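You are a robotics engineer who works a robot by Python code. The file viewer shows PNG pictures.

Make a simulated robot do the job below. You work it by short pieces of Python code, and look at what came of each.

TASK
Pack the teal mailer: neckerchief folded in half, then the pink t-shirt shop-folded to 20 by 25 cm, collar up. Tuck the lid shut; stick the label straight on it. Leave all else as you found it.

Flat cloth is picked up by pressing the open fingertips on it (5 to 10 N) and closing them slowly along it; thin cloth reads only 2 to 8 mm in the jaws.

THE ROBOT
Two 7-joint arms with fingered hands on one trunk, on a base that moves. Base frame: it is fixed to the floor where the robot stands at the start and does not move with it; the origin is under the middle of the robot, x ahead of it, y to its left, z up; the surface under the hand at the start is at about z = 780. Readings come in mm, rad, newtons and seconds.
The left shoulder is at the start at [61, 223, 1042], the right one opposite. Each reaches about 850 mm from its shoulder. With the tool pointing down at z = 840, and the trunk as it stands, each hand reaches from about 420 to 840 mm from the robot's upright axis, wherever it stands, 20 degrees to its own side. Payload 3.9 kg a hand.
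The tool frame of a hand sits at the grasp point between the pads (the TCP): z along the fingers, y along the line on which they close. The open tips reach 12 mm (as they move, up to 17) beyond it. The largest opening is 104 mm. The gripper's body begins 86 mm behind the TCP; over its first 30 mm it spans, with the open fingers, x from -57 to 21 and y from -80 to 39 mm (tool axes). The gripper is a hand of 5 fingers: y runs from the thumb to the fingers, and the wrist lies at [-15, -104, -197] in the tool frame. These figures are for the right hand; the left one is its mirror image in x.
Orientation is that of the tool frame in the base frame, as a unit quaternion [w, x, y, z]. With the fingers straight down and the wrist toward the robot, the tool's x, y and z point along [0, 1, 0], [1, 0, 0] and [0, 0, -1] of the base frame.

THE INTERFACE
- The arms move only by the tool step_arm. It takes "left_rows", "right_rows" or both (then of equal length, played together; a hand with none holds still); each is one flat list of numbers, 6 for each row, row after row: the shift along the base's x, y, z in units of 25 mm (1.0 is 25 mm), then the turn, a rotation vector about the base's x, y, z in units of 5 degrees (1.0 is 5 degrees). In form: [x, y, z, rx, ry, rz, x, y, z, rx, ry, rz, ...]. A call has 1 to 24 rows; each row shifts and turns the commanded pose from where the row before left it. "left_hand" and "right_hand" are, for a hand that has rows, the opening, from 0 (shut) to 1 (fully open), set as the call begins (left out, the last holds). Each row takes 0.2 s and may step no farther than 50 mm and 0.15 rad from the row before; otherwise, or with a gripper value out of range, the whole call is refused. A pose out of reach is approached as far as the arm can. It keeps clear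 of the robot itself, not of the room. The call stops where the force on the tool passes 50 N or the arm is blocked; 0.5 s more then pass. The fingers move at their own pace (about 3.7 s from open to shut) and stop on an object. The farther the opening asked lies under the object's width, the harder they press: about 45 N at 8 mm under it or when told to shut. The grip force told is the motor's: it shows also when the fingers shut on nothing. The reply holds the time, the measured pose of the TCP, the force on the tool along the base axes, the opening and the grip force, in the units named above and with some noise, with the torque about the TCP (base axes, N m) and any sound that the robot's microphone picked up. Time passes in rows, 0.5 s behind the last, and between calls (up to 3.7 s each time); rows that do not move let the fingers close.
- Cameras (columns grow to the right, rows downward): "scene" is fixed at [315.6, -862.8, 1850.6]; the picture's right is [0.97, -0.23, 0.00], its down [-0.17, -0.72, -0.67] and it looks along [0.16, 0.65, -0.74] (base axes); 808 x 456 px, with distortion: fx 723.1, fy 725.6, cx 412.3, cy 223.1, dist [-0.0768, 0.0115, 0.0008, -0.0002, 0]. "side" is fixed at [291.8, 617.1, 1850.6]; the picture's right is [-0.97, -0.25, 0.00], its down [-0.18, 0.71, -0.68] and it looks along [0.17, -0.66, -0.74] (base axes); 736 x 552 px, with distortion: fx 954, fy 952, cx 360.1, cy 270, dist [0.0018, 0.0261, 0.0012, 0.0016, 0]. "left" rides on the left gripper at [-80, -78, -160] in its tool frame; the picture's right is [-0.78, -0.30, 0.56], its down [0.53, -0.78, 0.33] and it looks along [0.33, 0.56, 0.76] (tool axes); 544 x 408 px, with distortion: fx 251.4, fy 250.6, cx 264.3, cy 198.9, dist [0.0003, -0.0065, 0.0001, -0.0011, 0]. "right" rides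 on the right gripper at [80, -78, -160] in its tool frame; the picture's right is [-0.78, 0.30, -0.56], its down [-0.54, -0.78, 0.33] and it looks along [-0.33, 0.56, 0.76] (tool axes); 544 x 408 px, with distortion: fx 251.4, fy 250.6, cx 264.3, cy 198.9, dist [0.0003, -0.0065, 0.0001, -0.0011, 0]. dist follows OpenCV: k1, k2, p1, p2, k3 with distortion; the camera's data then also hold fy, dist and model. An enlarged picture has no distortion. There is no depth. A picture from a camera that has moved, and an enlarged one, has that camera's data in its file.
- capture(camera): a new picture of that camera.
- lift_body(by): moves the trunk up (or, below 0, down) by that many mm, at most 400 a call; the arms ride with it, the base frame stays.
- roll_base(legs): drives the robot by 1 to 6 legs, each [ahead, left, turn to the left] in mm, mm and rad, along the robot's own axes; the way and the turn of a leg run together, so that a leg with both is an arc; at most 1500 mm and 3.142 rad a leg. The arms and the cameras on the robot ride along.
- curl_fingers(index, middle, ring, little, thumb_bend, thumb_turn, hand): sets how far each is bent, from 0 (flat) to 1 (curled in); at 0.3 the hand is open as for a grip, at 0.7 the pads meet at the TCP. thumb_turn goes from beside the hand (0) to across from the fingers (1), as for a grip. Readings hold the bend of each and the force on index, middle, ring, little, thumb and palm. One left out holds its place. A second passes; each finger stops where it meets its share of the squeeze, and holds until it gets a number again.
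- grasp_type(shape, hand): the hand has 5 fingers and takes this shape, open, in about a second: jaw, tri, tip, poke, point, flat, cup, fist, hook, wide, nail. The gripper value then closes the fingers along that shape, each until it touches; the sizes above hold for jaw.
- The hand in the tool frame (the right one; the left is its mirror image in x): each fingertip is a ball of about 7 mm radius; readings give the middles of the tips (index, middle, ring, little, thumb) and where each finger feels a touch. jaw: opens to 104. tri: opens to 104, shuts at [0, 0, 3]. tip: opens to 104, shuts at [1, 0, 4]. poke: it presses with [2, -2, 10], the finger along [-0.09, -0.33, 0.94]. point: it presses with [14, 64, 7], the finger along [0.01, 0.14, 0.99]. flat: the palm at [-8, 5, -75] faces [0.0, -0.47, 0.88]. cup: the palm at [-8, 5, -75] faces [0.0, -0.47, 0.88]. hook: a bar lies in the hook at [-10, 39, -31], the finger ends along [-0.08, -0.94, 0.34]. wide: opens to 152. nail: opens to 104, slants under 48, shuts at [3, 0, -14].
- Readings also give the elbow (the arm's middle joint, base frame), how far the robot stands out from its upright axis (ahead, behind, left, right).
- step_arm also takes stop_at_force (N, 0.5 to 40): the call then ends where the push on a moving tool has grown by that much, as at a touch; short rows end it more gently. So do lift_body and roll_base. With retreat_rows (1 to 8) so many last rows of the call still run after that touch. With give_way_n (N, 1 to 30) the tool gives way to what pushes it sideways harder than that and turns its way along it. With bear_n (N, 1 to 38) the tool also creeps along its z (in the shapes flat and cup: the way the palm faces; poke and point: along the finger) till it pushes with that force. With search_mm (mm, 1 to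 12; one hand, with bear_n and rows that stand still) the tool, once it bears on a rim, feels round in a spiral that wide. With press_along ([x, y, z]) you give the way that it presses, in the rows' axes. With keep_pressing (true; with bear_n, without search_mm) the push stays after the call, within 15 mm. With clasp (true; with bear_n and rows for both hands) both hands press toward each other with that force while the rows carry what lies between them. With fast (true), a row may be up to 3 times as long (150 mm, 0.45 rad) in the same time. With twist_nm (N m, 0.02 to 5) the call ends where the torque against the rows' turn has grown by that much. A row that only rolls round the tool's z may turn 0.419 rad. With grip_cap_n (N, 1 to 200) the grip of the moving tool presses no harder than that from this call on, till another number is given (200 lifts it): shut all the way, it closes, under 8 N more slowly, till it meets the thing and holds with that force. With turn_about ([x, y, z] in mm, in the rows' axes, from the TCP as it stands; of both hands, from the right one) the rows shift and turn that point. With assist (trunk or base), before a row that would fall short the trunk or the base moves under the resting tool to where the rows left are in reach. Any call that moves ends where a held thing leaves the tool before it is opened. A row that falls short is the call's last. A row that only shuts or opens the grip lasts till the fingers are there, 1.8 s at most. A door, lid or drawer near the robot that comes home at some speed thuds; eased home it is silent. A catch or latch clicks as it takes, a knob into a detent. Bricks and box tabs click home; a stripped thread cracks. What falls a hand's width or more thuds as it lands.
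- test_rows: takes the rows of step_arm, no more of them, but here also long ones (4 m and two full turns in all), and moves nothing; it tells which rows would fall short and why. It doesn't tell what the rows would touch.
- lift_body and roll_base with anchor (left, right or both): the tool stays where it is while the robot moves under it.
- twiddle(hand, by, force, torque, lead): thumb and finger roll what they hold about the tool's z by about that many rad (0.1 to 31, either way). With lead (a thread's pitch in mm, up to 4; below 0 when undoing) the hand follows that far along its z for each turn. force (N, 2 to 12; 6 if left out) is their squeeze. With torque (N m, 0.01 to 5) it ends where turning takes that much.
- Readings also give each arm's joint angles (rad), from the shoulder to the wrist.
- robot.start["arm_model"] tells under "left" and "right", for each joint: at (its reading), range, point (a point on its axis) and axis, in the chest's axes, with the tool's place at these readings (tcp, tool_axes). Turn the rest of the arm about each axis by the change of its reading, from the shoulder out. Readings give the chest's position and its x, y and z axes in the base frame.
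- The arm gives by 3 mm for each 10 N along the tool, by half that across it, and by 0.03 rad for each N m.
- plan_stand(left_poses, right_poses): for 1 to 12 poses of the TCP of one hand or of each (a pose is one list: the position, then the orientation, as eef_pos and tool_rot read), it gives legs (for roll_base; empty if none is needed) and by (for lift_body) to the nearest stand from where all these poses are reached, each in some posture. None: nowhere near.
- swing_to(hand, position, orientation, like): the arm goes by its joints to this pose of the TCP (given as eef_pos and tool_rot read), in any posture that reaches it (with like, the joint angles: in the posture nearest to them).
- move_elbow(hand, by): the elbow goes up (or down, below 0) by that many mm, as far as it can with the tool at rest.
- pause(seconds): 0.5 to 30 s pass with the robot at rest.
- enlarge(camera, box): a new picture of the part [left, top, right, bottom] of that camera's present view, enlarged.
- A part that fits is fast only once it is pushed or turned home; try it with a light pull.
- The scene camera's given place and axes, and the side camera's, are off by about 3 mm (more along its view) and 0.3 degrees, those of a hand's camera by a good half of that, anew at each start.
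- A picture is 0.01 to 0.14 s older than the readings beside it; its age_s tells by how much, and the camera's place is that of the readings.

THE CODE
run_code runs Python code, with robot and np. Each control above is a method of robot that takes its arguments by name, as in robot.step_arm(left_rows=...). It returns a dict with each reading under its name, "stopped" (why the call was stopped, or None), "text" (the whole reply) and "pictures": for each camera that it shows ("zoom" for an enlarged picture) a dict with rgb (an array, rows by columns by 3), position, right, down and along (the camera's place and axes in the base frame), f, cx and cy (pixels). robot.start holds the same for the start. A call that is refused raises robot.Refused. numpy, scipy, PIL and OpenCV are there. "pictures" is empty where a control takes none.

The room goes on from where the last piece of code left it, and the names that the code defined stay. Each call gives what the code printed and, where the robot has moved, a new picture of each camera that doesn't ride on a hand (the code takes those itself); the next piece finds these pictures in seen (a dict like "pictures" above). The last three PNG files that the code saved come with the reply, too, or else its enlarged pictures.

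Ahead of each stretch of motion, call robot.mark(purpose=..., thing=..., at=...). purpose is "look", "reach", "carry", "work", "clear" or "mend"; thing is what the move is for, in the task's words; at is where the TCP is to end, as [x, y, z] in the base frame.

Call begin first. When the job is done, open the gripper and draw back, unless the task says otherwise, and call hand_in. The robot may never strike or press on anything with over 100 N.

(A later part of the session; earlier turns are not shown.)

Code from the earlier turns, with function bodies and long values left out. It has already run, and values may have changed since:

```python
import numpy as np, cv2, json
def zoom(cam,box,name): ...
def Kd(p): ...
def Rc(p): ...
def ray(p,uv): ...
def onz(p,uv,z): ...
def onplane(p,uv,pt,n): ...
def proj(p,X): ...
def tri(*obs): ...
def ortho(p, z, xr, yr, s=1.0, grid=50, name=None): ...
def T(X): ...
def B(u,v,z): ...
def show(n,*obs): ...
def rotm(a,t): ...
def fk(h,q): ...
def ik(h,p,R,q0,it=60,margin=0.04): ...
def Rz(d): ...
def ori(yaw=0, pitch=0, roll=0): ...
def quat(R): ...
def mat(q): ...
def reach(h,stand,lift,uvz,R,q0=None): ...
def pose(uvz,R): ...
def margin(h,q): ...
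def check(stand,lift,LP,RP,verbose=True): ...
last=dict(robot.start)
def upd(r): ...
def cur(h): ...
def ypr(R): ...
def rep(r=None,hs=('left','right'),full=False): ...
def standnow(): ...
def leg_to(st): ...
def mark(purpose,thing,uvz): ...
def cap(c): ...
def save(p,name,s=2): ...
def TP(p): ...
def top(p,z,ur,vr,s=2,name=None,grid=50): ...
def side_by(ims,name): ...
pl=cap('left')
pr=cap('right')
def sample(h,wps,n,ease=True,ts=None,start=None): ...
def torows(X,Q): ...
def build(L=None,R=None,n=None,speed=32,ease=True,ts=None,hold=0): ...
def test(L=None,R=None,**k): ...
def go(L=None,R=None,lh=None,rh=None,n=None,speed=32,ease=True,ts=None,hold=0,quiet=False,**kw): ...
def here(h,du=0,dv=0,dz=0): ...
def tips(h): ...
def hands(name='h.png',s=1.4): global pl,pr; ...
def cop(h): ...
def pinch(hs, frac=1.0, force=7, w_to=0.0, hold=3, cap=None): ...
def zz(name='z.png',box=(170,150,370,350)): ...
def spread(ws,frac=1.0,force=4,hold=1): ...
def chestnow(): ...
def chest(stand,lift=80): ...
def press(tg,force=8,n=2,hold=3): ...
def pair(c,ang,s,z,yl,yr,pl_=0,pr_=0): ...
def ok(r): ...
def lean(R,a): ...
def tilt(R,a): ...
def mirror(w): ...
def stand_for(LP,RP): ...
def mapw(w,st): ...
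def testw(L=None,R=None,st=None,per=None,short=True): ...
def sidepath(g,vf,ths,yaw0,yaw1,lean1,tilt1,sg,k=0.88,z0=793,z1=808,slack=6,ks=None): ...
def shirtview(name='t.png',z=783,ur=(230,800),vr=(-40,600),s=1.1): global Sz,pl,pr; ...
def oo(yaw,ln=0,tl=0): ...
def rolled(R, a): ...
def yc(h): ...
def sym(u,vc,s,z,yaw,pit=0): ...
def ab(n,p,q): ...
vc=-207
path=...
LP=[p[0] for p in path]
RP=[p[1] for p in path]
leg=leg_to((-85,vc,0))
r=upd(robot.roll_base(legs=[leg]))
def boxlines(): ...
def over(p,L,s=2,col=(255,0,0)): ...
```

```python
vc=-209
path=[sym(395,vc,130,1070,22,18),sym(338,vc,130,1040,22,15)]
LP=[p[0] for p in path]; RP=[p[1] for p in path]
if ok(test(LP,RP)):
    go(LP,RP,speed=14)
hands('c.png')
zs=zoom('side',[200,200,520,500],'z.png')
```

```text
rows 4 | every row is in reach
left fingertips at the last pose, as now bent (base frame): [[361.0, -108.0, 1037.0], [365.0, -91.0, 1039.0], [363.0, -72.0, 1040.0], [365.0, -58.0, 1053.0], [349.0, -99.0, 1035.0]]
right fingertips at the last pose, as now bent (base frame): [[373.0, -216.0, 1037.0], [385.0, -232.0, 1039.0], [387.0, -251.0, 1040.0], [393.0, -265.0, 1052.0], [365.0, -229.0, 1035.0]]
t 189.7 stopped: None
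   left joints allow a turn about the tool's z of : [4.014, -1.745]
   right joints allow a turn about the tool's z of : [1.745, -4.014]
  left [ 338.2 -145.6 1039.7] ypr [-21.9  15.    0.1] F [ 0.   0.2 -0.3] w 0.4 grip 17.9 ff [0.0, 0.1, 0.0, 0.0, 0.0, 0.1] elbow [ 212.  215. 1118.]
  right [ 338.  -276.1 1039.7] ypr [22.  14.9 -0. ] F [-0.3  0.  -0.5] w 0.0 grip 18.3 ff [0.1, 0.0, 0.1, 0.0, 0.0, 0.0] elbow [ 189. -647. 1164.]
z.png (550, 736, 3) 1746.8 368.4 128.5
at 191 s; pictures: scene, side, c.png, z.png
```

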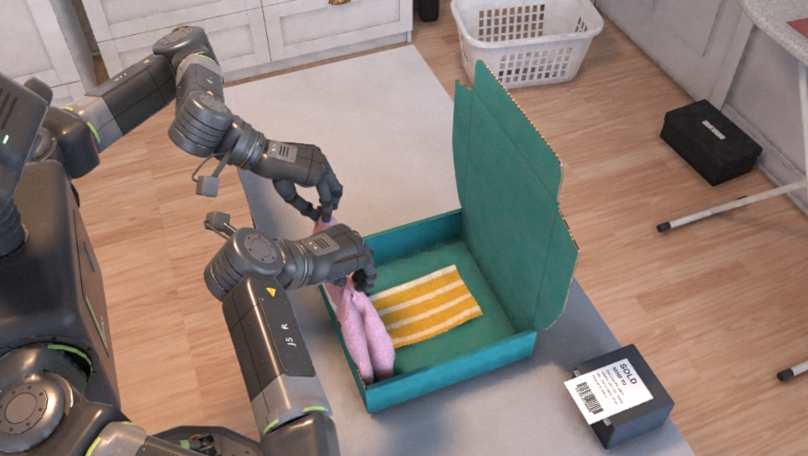

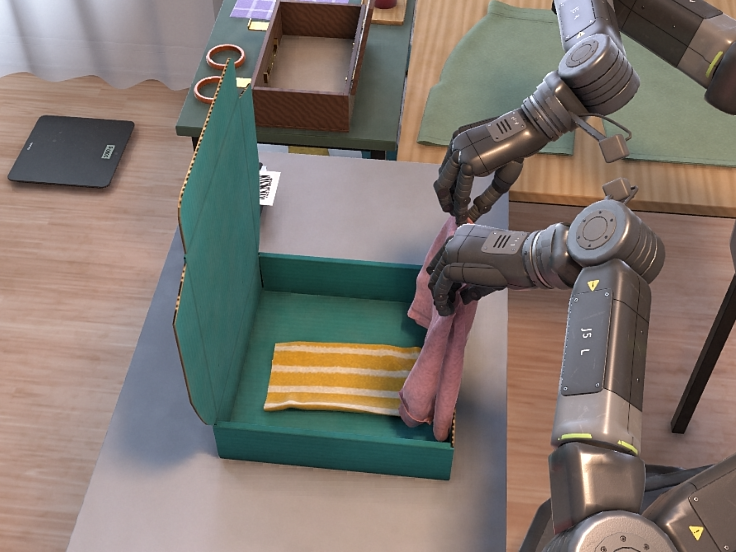

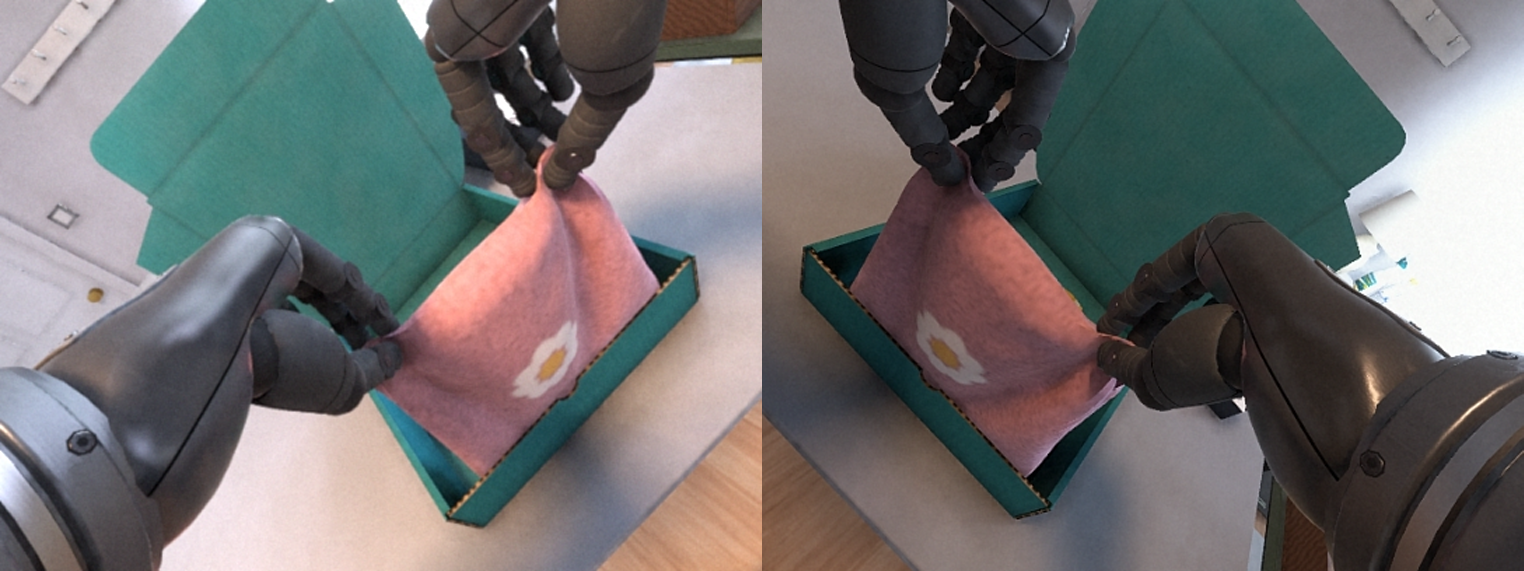

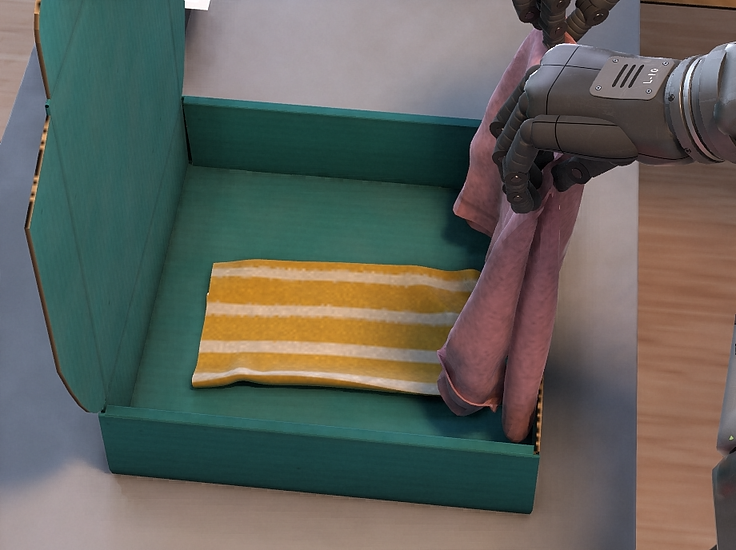

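```python
path=[sym(342,vc,130,1020,22,15),sym(362,vc,130,1010,22,15),sym(400,vc,130,997,22,15),sym(485,vc,130,920,22,19)]
LP=[p[0] for p in path]; RP=[p[1] for p in path]
if ok(test(LP,RP)):
    go(LP,RP,speed=16)
hands('c.png')
zs=zoom('side',[200,200,520,500],'z.png'); zc=zoom('scene',[300,200,600,420],'z2.png')
```

```text
rows 7 | every row is in reach
left fingertips at the last pose, as now bent (base frame): [[506.0, -87.0, 918.0], [510.0, -69.0, 920.0], [508.0, -50.0, 921.0], [510.0, -36.0, 933.0], [493.0, -77.0, 915.0]]
right fingertips at the last pose, as now bent (base frame): [[519.0, -194.0, 917.0], [530.0, -210.0, 920.0], [532.0, -229.0, 920.0], [538.0, -243.0, 932.0], [511.0, -207.0, 915.0]]
t 193.8 stopped: None
   left joints allow a turn about the tool's z of : [3.491, -2.269]
   right joints allow a turn about the tool's z of : [2.269, -0.524]
  left [ 484.1 -143.8  919.7] ypr [-22.1  19.    0. ] F [-0.3  0.  -0.3] w 0.4 grip 18.2 ff [0.0, 0.0, 0.0, 0.0, 0.1, 0.0] elbow [ 207.  204. 1046.]
  right [ 484.7 -273.3  919.5] ypr [22.1 19.1  0.1] F [0.1 0.3 0.1] w 0.0 grip 18.5 ff [0.0, 0.0, 0.0, 0.0, 0.0, 0.1] elbow [ 208. -623. 1090.]
z.png (550, 736, 3) 1746.8 368.4 128.5
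z2.png (455, 808, 3) 1487.0 325.1 47.6
at 195 s; pictures: scene, side, c.png, z.png, z2.png
```

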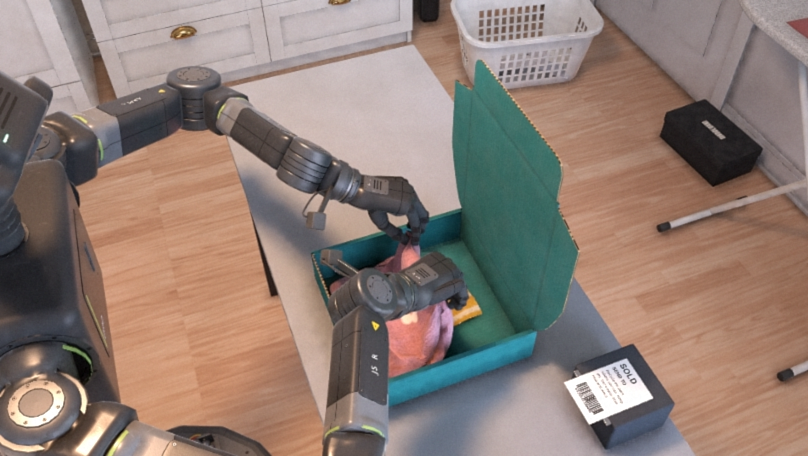

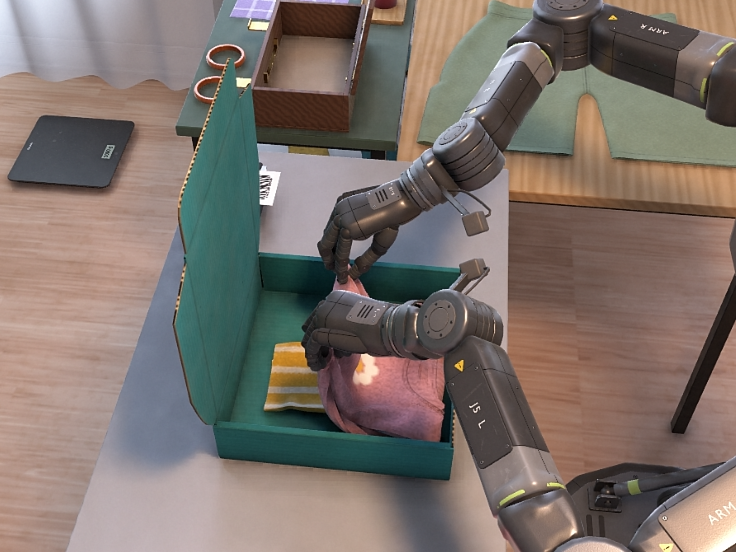

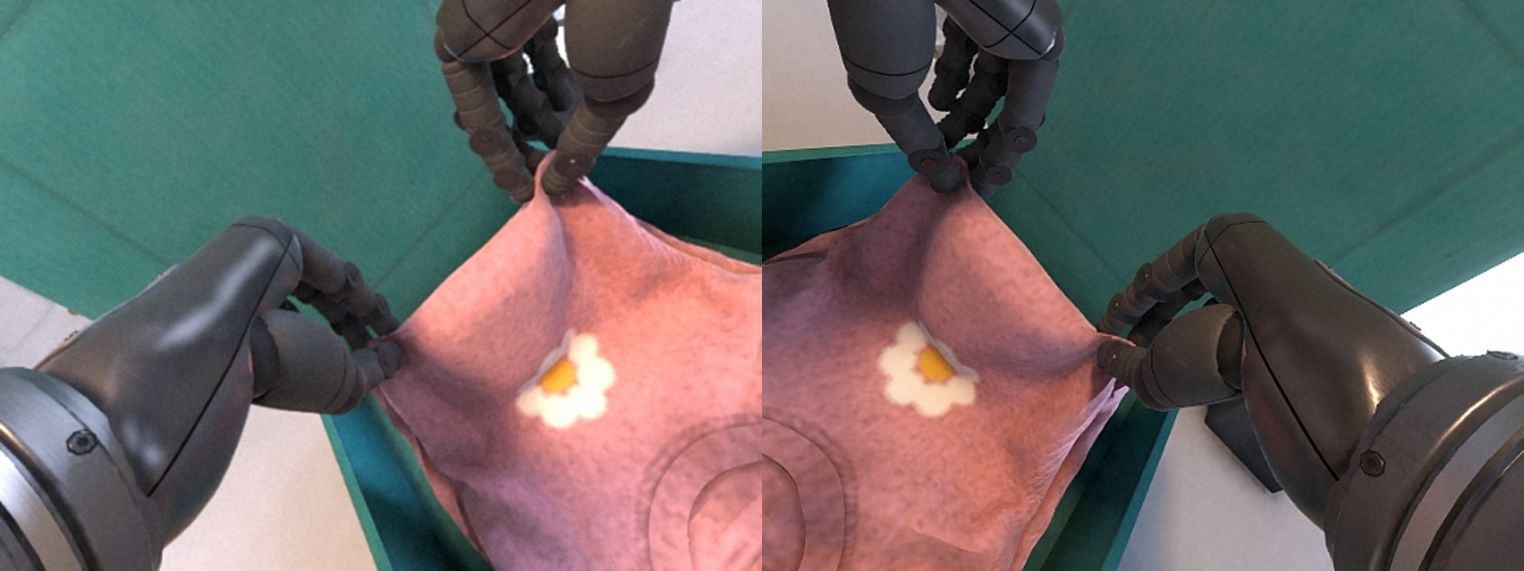

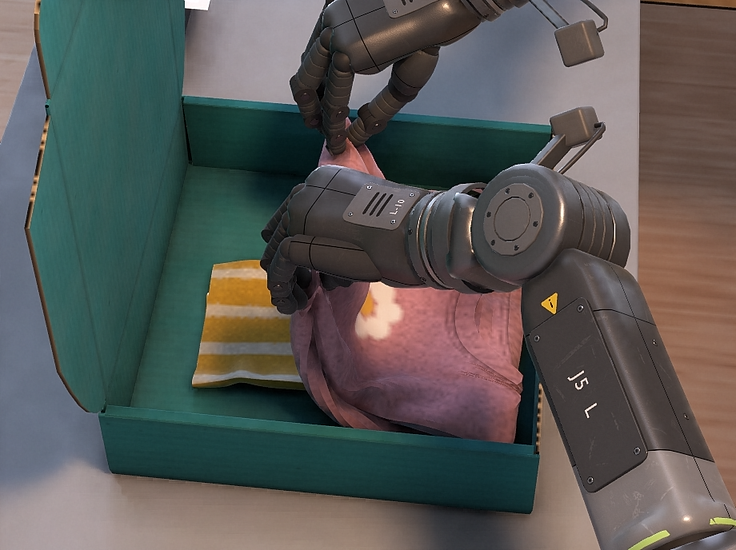

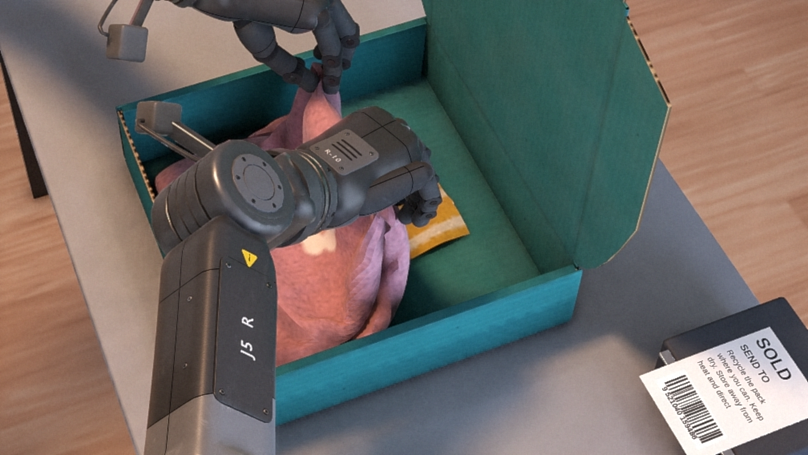

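```python
path=[sym(548,vc,130,866,22,24),sym(586,vc,130,818,22,28)]
LP=[p[0] for p in path]; RP=[p[1] for p in path]
if ok(test(LP,RP)):
    go(LP,RP,speed=18)
hands('c.png')
zs=zoom('side',[200,200,520,500],'z.png'); zc=zoom('scene',[300,200,600,420],'z2.png')
```

```text
rows 5 | every row is in reach
left fingertips at the last pose, as now bent (base frame): [[607.0, -73.0, 817.0], [611.0, -56.0, 819.0], [609.0, -36.0, 819.0], [608.0, -22.0, 831.0], [596.0, -64.0, 813.0]]
right fingertips at the last pose, as now bent (base frame): [[620.0, -180.0, 817.0], [630.0, -197.0, 820.0], [632.0, -216.0, 819.0], [636.0, -231.0, 831.0], [612.0, -193.0, 812.0]]
t 197.0 stopped: None
   left joints allow a turn about the tool's z of : [1.745, -2.443]
   right joints allow a turn about the tool's z of : [2.443, -1.745]
  left [ 586.1 -144.4  818.1] ypr [-22.   28.1  -0.1] F [-0.6  0.2  0.1] w 0.4 grip 17.8 ff [0.1, 0.1, 0.0, 0.0, 0.0, 0.0] elbow [209. 155. 982.]
  right [ 585.9 -274.3  818.2] ypr [21.8 28.  -0. ] F [-0.7  0.3 -0.2] w 0.0 grip 17.4 ff [0.0, 0.0, 0.0, 0.1, 0.0, 0.1] elbow [ 218. -575. 1012.]
z.png (550, 736, 3) 1746.8 368.4 128.5
z2.png (455, 808, 3) 1487.0 325.1 47.6
at 197 s; pictures: scene, side, c.png, z.png, z2.png
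```

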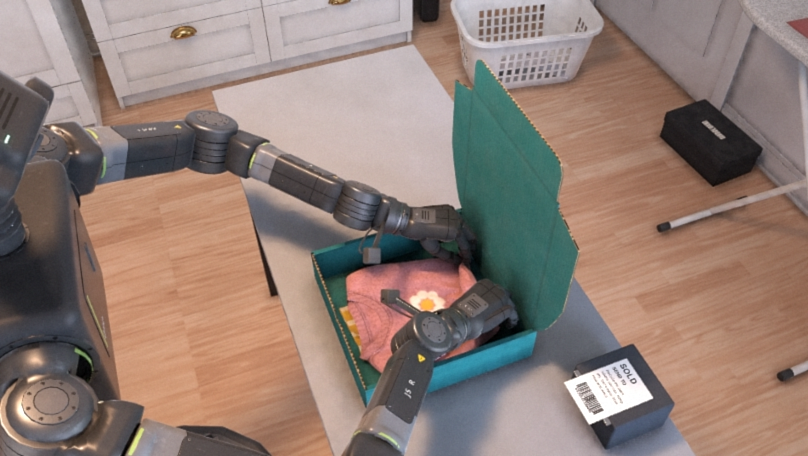

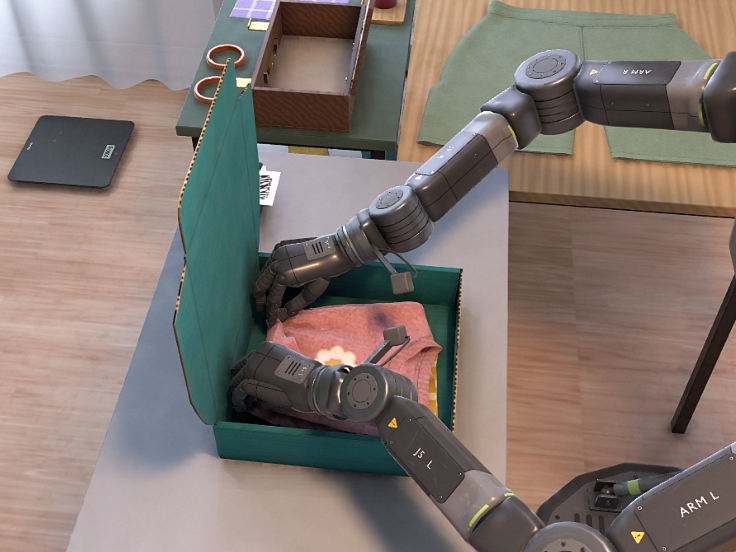

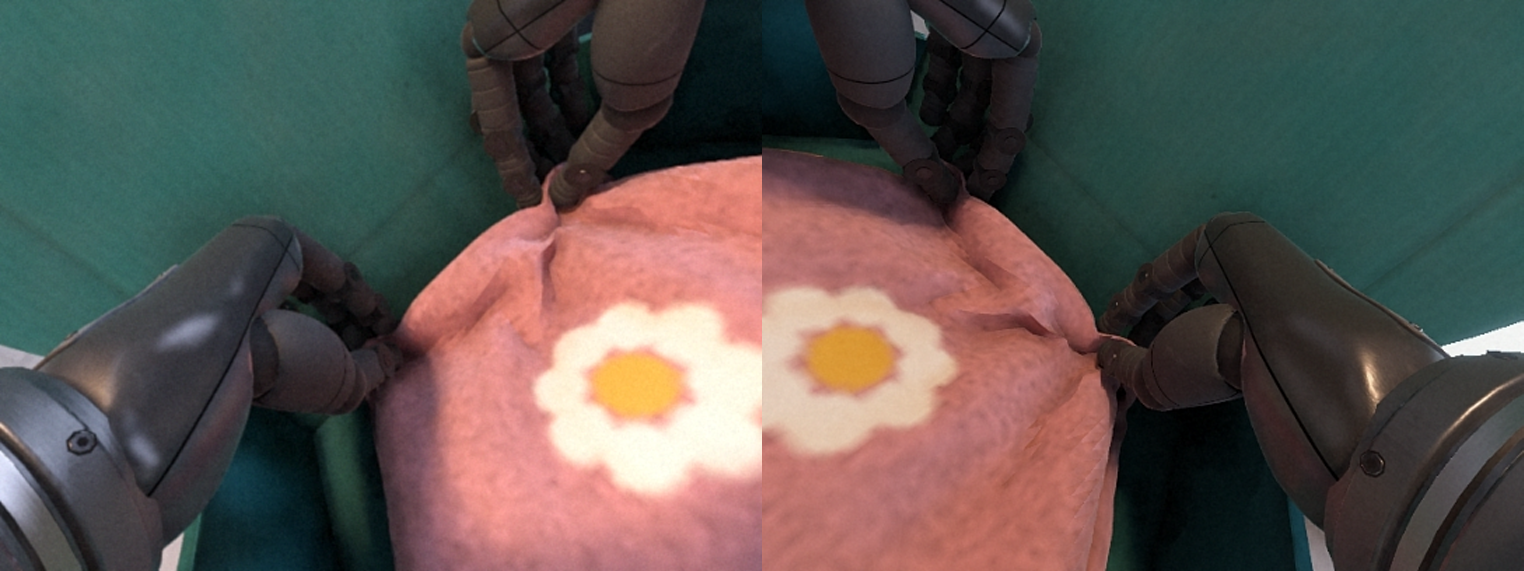

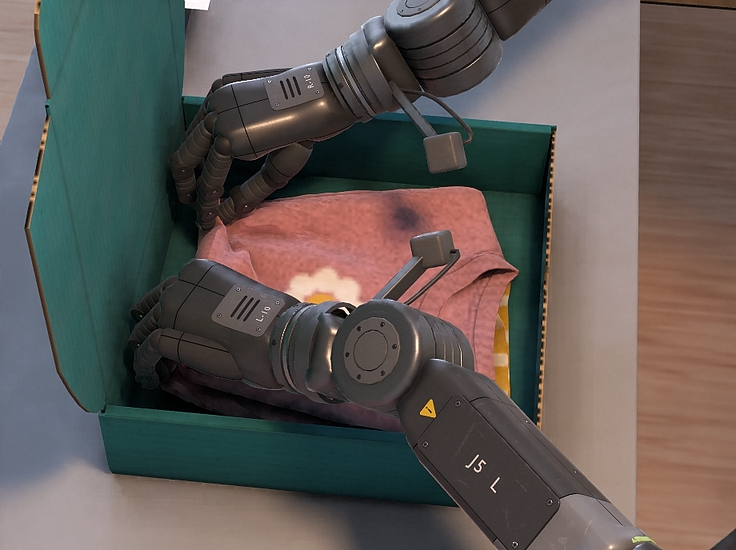

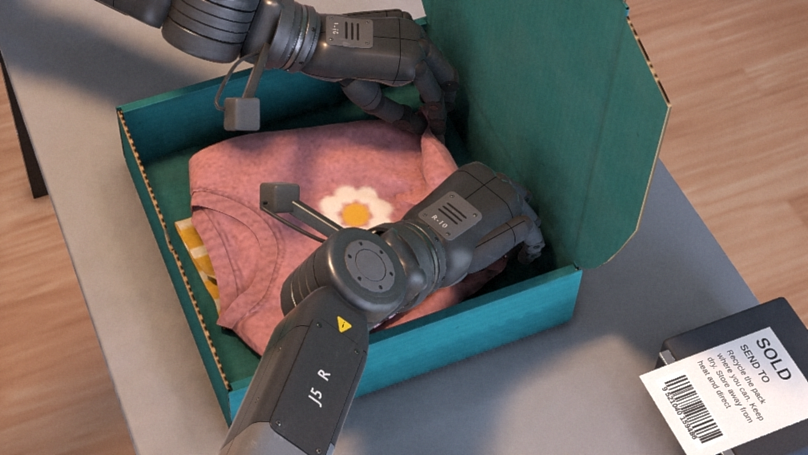

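```python
mark('clear','pink t-shirt',(560,vc,900))
path=[sym(583,vc,130,823,22,28)]
LP=[p[0] for p in path]; RP=[p[1] for p in path]
go(LP,RP,lh=0.17,rh=0.17,n=3,ease=False,hold=1)
path=[sym(582,vc,134,850,22,28),sym(560,vc,170,905,24,28)]
LP=[p[0] for p in path]; RP=[p[1] for p in path]
if ok(test(LP,RP)):
    go(LP,RP,speed=20)
hands('c.png')
zs=zoom('side',[200,200,520,500],'z.png'); zc=zoom('scene',[300,200,600,420],'z2.png')
```

```text
t 198.2 stopped: None
   left joints allow a turn about the tool's z of : [1.745, -2.443]
   right joints allow a turn about the tool's z of : [2.618, -1.92]
  left [ 583.1 -143.5  823.3] ypr [-22.   28.1  -0.1] F [-0.1  0.2 -0.4] w 19.1 grip 0.0 ff [0.0, 0.0, 0.1, 0.0, 0.0, 0.1] elbow [207. 158. 984.]
  right [ 583.2 -273.6  823.4] ypr [21.8 28.  -0. ] F [-0.5 -0.3 -0.2] w 17.3 grip 0.1 ff [0.0, 0.0, 0.0, 0.0, 0.1, 0.0] elbow [ 218. -577. 1014.]
rows 2 | every row is in reach
left fingertips at the last pose, as now bent (base frame): [[585.0, -57.0, 909.0], [590.0, -41.0, 909.0], [593.0, -24.0, 912.0], [594.0, -10.0, 924.0], [558.0, -43.0, 894.0]]
right fingertips at the last pose, as now bent (base frame): [[605.0, -202.0, 909.0], [614.0, -216.0, 909.0], [621.0, -231.0, 913.0], [626.0, -246.0, 924.0], [583.0, -223.0, 894.0]]
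t 199.9 stopped: None
   left joints allow a turn about the tool's z of : [0.349, -3.142]
   right joints allow a turn about the tool's z of : [3.142, -5.76]
  left [ 559.8 -124.4  904.6] ypr [-24.   27.8  -0. ] F [-0.2  0.2 -0.4] w 18.7 grip 0.1 ff [0.0, 0.0, 0.0, 0.0, 0.0, 0.0] elbow [ 206.  201. 1033.]
  right [ 559.8 -294.5  904.3] ypr [24.3 28.   0. ] F [-0.  -0.3 -0.3] w 17.3 grip 0.1 ff [0.0, 0.0, 0.1, 0.0, 0.0, 0.0] elbow [ 209. -619. 1071.]
z.png (550, 736, 3) 1746.8 368.4 128.5
z2.png (455, 808, 3) 1487.0 325.1 47.6
at 200 s; pictures: scene, side, c.png, z.png, z2.png
```

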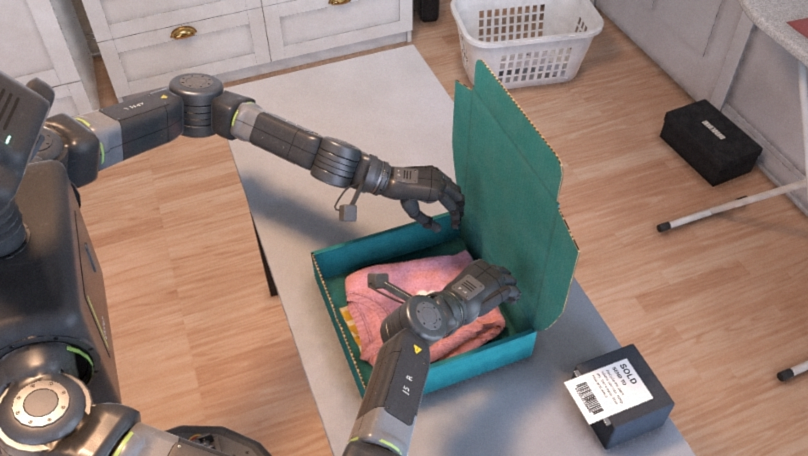

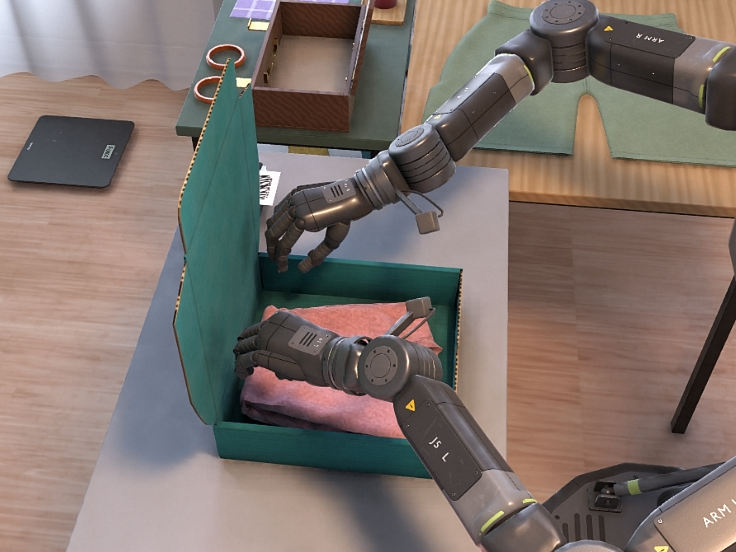

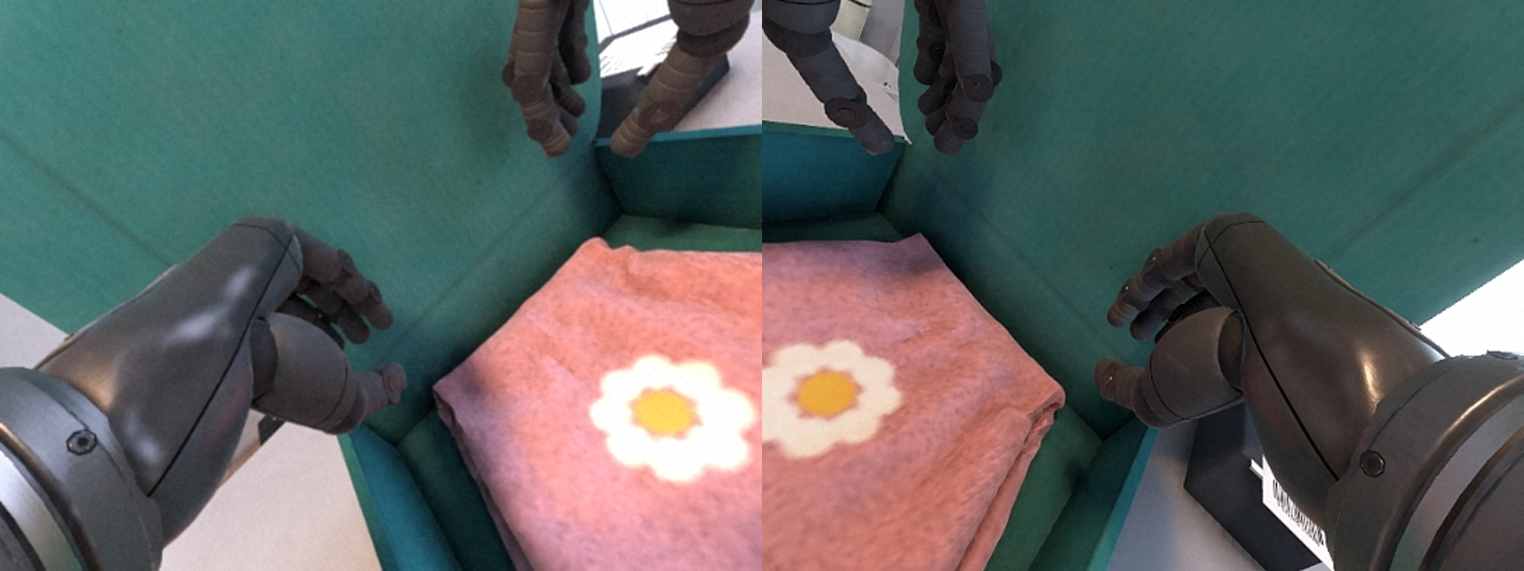

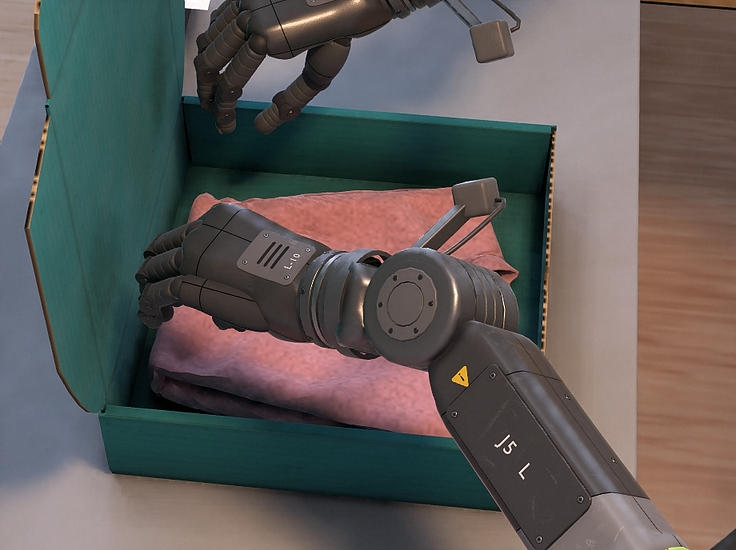

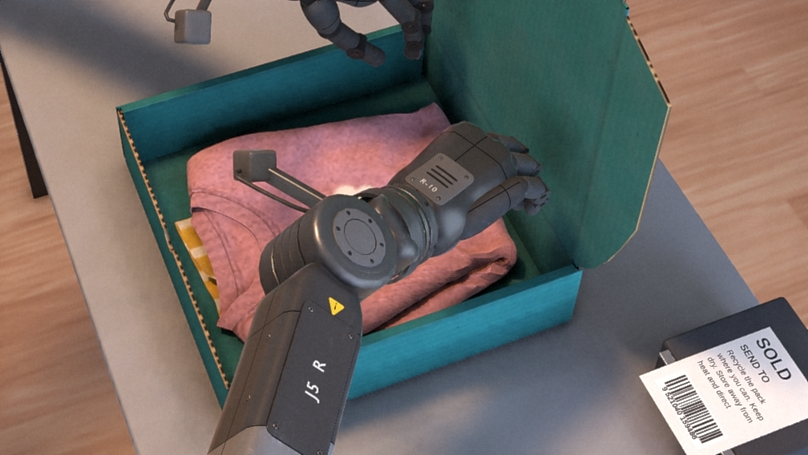

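```python
HU,HZ=624.,859.; VCR={1:-69.,-1:-345.}
def fp(s,h,rho,phi,th,off=0):
    # point on a side flap; off: outward from its outer face
    th,phi=np.radians(th),np.radians(phi)
    eh=np.array([-np.sin(th),0,np.cos(th)]); n=np.array([-np.cos(th),0,-np.sin(th)]); e=np.array([0,s,0.])
    return np.array([HU,VCR[s],HZ])+h*eh+rho*(np.cos(phi)*e+np.sin(phi)*n)+off*(np.sin(phi)*e-np.cos(phi)*n)
def hs(s,zh,roll=90,dn=0):
    # side grip; zh: heading of the fingers inward from the u axis; dn: wrist raised about the v axis
    return tilt(ori(-s*(zh-90),0,-s*roll),-dn)
st=standnow()
for roll in (90,70):
  for dn in (0,15):
    print('roll',roll,'dn',dn)
    q=last['right_joint angles']
    for (X,zh) in [((560,-450,1030),90),(fp(-1,190,95,0,0),85),(fp(-1,190,40,0,0),80),(fp(-1,190,40,20,0),50),(fp(-1,190,40,60,0),35),(fp(-1,190,40,100,0),50),(fp(-1,190,40,100,50),70)]:
        q,ep,er,pts=reach('right',st,80,tuple(X),hs(-1,zh,roll,dn),q)
        print(np.round(X),zh,'err %.1f %.1f'%(ep,er),q.round(2),'elbow',pts[3].round(),'wrist',pts[5].round())
print(last['right_joint angles'],last['chest position'])
```

```text
roll 90 dn 0
[ 560 -450 1030] 90 err 0.1 0.0 [ 1.86  0.79 -2.48  1.07  0.98  0.99  2.46] elbow [ 192. -644. 1165.] wrist [ 456. -647. 1015.]
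[ 624. -440. 1049.] 85 err 0.0 0.0 [ 1.8   0.64 -2.45  0.82  1.04  0.95  2.58] elbow [ 225. -603. 1154.] wrist [ 503. -627. 1034.]
[ 624. -385. 1049.] 80 err 0.0 0.0 [ 1.84  0.67 -2.34  1.09  1.18  0.68  2.31] elbow [ 218. -611. 1166.] wrist [ 487. -561. 1034.]
[ 610. -383. 1049.] 50 err 0.0 0.0 [ 1.89  0.77 -2.23  1.63  2.63  0.71  0.82] elbow [ 196. -637. 1175.] wrist [ 404. -467. 1034.]
[ 589. -365. 1049.] 35 err 0.7 0.3 [ 0.86  0.6  -0.79  1.79  2.82  0.91 -0.43] elbow [ 161. -594.  942.] wrist [ 368. -392. 1032.]
[ 585. -338. 1049.] 50 err 0.1 0.0 [ 1.37  0.84 -1.5   1.75  2.82  0.7   0.15] elbow [ 181. -650. 1067.] wrist [ 378. -422. 1034.]
[ 453. -338.  951.] 70 err 0.1 0.0 [ 0.91  1.08 -1.3   1.93  2.02  0.38  0.69] elbow [  86. -700. 1016.] wrist [ 287. -488.  936.]
roll 90 dn 15
[ 560 -450 1030] 90 err 0.0 0.0 [ 1.25  0.93 -1.16  1.11  2.7  -0.81  0.33] elbow [ 153. -671. 1055.] wrist [ 455. -647. 1042.]
[ 624. -440. 1049.] 85 err 0.0 0.0 [ 1.38  0.75 -1.2   0.85  2.62 -0.8   0.38] elbow [ 200. -630. 1069.] wrist [ 503. -627. 1066.]
[ 624. -385. 1049.] 80 err 0.0 0.0 [ 1.4   0.78 -1.31  1.12  2.53 -0.48  0.55] elbow [ 194. -638. 1074.] wrist [ 488. -561. 1070.]
[ 610. -383. 1049.] 50 err 5.6 2.5 [ 2.15  0.67 -2.53  1.62  2.82  0.49  0.97] elbow [ 194. -613. 1241.] wrist [ 411. -478. 1078.]
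[ 589. -365. 1049.] 35 err 33.0 13.8 [ 2.08  0.68 -2.53  1.74  2.82  0.82  0.91] elbow [ 200. -616. 1224.] wrist [ 379. -459. 1036.]
[ 585. -338. 1049.] 50 err 11.7 5.2 [ 2.15  0.63 -2.53  1.72  2.82  0.61  0.98] elbow [ 201. -603. 1245.] wrist [ 390. -445. 1068.]
[ 453. -338.  951.] 70 err 0.1 0.0 [ 1.94  0.94 -2.49  2.    2.26  0.61  1.1 ] elbow [ 154. -678. 1173.] wrist [ 289. -488.  979.]
roll 70 dn 0
[ 560 -450 1030] 90 err 0.0 0.0 [ 1.38  0.96 -1.26  1.16  2.54 -0.76  0.12] elbow [ 154. -676. 1081.] wrist [ 456. -640. 1083.]
[ 624. -440. 1049.] 85 err 0.0 0.0 [ 1.48  0.77 -1.29  0.89  2.48 -0.76  0.16] elbow [ 201. -634. 1092.] wrist [ 503. -621. 1102.]
[ 624. -385. 1049.] 80 err 0.0 0.0 [ 1.53  0.8  -1.43  1.14  2.37 -0.46  0.41] elbow [ 197. -640. 1102.] wrist [ 488. -554. 1102.]
[ 610. -383. 1049.] 50 err 10.6 4.8 [ 2.16  0.67 -2.53  1.6   2.82  0.47  0.71] elbow [ 193. -614. 1243.] wrist [ 416. -483. 1084.]
[ 589. -365. 1049.] 35 err 36.9 15.5 [ 2.09  0.69 -2.53  1.74  2.82  0.81  0.71] elbow [ 198. -618. 1225.] wrist [ 380. -463. 1040.]
[ 585. -338. 1049.] 50 err 16.7 7.5 [ 2.16  0.64 -2.53  1.71  2.82  0.59  0.72] elbow [ 199. -605. 1247.] wrist [ 394. -450. 1074.]
[ 453. -338.  951.] 70 err 0.0 0.0 [ 2.04  0.93 -2.52  2.04  2.47  0.58  0.61] elbow [ 152. -675. 1192.] wrist [ 290. -481. 1004.]
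roll 70 dn 15
[ 560 -450 1030] 90 err 0.0 0.0 [ 1.52  0.91 -1.4   1.06  2.46 -0.92  0.4 ] elbow [ 171. -666. 1104.] wrist [ 473. -640. 1109.]
[ 624. -440. 1049.] 85 err 0.0 0.0 [ 1.6   0.7  -1.42  0.74  2.42 -0.95  0.42] elbow [ 218. -615. 1118.] wrist [ 521. -621. 1132.]
[ 624. -385. 1049.] 80 err 0.0 0.0 [ 1.65  0.73 -1.54  1.02  2.29 -0.68  0.7 ] elbow [ 212. -624. 1129.] wrist [ 506. -554. 1136.]
[ 610. -383. 1049.] 50 err 0.1 0.0 [ 2.14  0.72 -2.26  1.56  0.97 -0.45  2.59] elbow [ 187. -623. 1240.] wrist [ 428. -461. 1153.]
[ 589. -365. 1049.] 35 err 0.0 0.0 [ 2.13  0.65 -2.17  1.71  0.8  -0.9   2.91] elbow [ 200. -603. 1246.] wrist [ 394. -389. 1156.]
[ 585. -338. 1049.] 50 err 0.0 0.0 [ 2.12  0.7  -2.17  1.68  0.84 -0.6   2.73] elbow [ 192. -618. 1237.] wrist [ 403. -417. 1153.]
[ 453. -338.  951.] 70 err 0.1 0.0 [ 1.88  1.06 -2.15  2.02  0.36 -0.33  2.81] elbow [ 129. -697. 1159.] wrist [ 309. -481. 1045.]
[1.428, 0.705, -1.564, 1.655, 0.422, -0.607, 1.121] [-59.8, -211.7, 1130.8]
at 200 s; pictures: none, as the robot has not moved
```

```python
def gp(s,psi,gam,pit=0): return ori(s*gam,pit,-s*psi)
def mir(u,v,z): return (u,-414-v,z)
def both(f): return [f(1),f(-1)]
def flap_path(s,psi):
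    m=(lambda X: mir(*X)) if s==1 else (lambda X: tuple(X))
    W=[(m((540,-370,985)),ori(-s*15,15,-s*20)),(m((555,-440,1060)),gp(s,psi,0)),(m((624,-440,1091)),gp(s,psi,0)),(tuple(fp(s,232,28,0,0)),gp(s,psi,0)),
       (tuple(fp(s,232,28,25,0)),gp(s,psi,25)),(tuple(fp(s,232,28,50,0)),gp(s,psi,50)),(tuple(fp(s,232,60,95,5)),gp(s,psi,25)),(tuple(fp(s,232,60,95,55)),gp(s,psi,-10))]
    return W
for psi in (45,35):
    print(psi); r=testw(flap_path(1,psi),flap_path(-1,psi))
    q=last['right_joint angles']
    for X,R in flap_path(-1,psi):
        q,ep,er,pts=reach('right',st,80,tuple(X),R,q)
        print(np.round(X),'err %.1f %.1f'%(ep,er),q.round(2),'elbow',pts[3].round(),'wrist',pts[5].round())
```

```text
45
per 3 | every row is in reach
[ 540 -370  985] err 0.1 0.0 [ 1.73  0.9  -1.68  1.63  1.32 -0.61  0.81] elbow [ 173. -664. 1146.] wrist [ 411. -477. 1134.]
[ 555 -440 1060] err 0.0 0.0 [ 1.74  0.95 -1.52  1.29  2.04 -0.83  0.47] elbow [ 162. -674. 1148.] wrist [ 450. -590. 1189.]
[ 624 -440 1091] err 0.1 0.0 [ 1.76  0.67 -1.46  0.78  2.12 -1.    0.27] elbow [ 222. -607. 1162.] wrist [ 519. -590. 1220.]
[ 624. -373. 1091.] err 0.2 0.0 [ 1.78  0.62 -1.52  0.92  2.06 -0.88  0.45] elbow [ 229. -595. 1168.] wrist [ 519. -523. 1220.]
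[ 612. -370. 1091.] err 0.0 0.0 [ 2.04  0.72 -1.92  1.39  1.45 -0.64  1.55] elbow [ 196. -622. 1222.] wrist [ 454. -462. 1220.]
[ 603. -363. 1091.] err 0.0 0.0 [ 2.13  0.61 -2.01  1.55  1.04 -1.    2.34] elbow [ 206. -591. 1252.] wrist [ 420. -379. 1220.]
[ 544. -340. 1085.] err 0.0 0.0 [ 2.17  0.8  -2.02  1.72  1.21 -0.68  1.92] elbow [ 169. -642. 1241.] wrist [ 386. -432. 1214.]
[ 400. -340.  943.] err 0.0 0.0 [ 1.99  1.09 -2.19  1.97  1.9  -0.27  0.68] elbow [ 116. -703. 1174.] wrist [ 323. -506. 1072.]
35
per 3 | every row is in reach
[ 540 -370  985] err 0.1 0.0 [ 1.73  0.9  -1.68  1.63  1.32 -0.61  0.81] elbow [ 173. -664. 1146.] wrist [ 411. -477. 1134.]
[ 555 -440 1060] err 0.0 0.0 [ 1.83  0.91 -1.59  1.31  1.88 -0.89  0.55] elbow [ 168. -666. 1167.] wrist [ 450. -566. 1213.]
[ 624 -440 1091] err 0.1 0.0 [ 1.83  0.64 -1.53  0.8   1.99 -1.02  0.31] elbow [ 225. -598. 1180.] wrist [ 519. -565. 1244.]
[ 624. -373. 1091.] err 0.2 0.0 [ 1.85  0.58 -1.58  0.92  1.92 -0.94  0.49] elbow [ 234. -582. 1187.] wrist [ 519. -498. 1244.]
[ 612. -370. 1091.] err 0.0 0.0 [ 2.05  0.65 -1.88  1.31  1.47 -0.83  1.43] elbow [ 208. -601. 1230.] wrist [ 464. -440. 1244.]
[ 603. -363. 1091.] err 0.0 0.0 [ 2.15  0.52 -2.    1.43  1.21 -1.1   2.12] elbow [ 216. -567. 1261.] wrist [ 439. -364. 1244.]
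[ 544. -340. 1085.] err 0.0 0.0 [ 2.16  0.73 -1.96  1.65  1.32 -0.87  1.75] elbow [ 182. -624. 1249.] wrist [ 396. -409. 1238.]
[ 400. -340.  943.] err 0.1 0.0 [ 1.99  1.06 -2.1   2.01  1.48 -0.44  1.04] elbow [ 123. -698. 1178.] wrist [ 318. -481. 1096.]
at 200 s; pictures: scene, side
```

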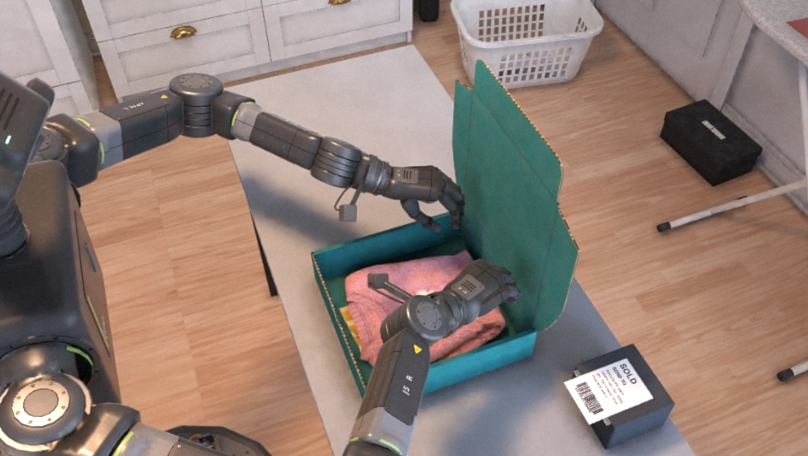

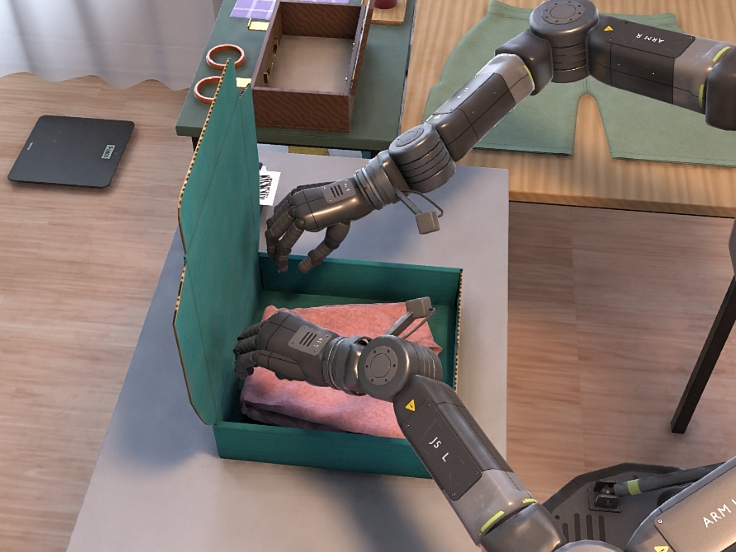

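```python
mark('reach','side flaps of the teal mailer\'s lid',tuple(fp(-1,232,28,0,0)))
LP=flap_path(1,45)[:3]; RP=flap_path(-1,45)[:3]
if ok(test(LP,RP)):
    go(LP,RP,lh=0.36,rh=0.36,speed=30)
hands('c.png')
zs=zoom('side',[200,200,520,500],'z.png'); zc=zoom('scene',[300,200,600,420],'z2.png')
```

```text
rows 14 | every row is in reach
left fingertips at the last pose, as now bent (base frame): [[631.0, 106.0, 1093.0], [630.0, 118.0, 1081.0], [628.0, 133.0, 1071.0], [628.0, 151.0, 1070.0], [598.0, 106.0, 1089.0]]
right fingertips at the last pose, as now bent (base frame): [[693.0, -342.0, 1093.0], [694.0, -354.0, 1081.0], [696.0, -368.0, 1073.0], [701.0, -387.0, 1070.0], [661.0, -351.0, 1090.0]]
t 203.8 stopped: None
   left joints allow a turn about the tool's z of : [0.524, -0.873]
   right joints allow a turn about the tool's z of : [0.873, -0.524]
  left [ 624.5   26.7 1090.4] ypr [ -0.1   0.1 -44.9] F [-0.2 -0.8 -0.3] w 37.1 grip 0.0 ff [0.0, 0.1, 0.0, 0.1, 0.0, 0.0] elbow [ 227.  193. 1133.]
  right [ 624.1 -439.6 1091.4] ypr [ 0.1 -0.3 44.7] F [-0.5  0.3  0. ] w 35.6 grip 0.0 ff [0.0, 0.0, 0.0, 0.0, 0.0, 0.1] elbow [ 222. -607. 1157.]
z.png (550, 736, 3) 1746.8 368.4 128.5
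z2.png (455, 808, 3) 1487.0 325.1 47.6
at 204 s; pictures: scene, side, c.png, z.png, z2.png
```

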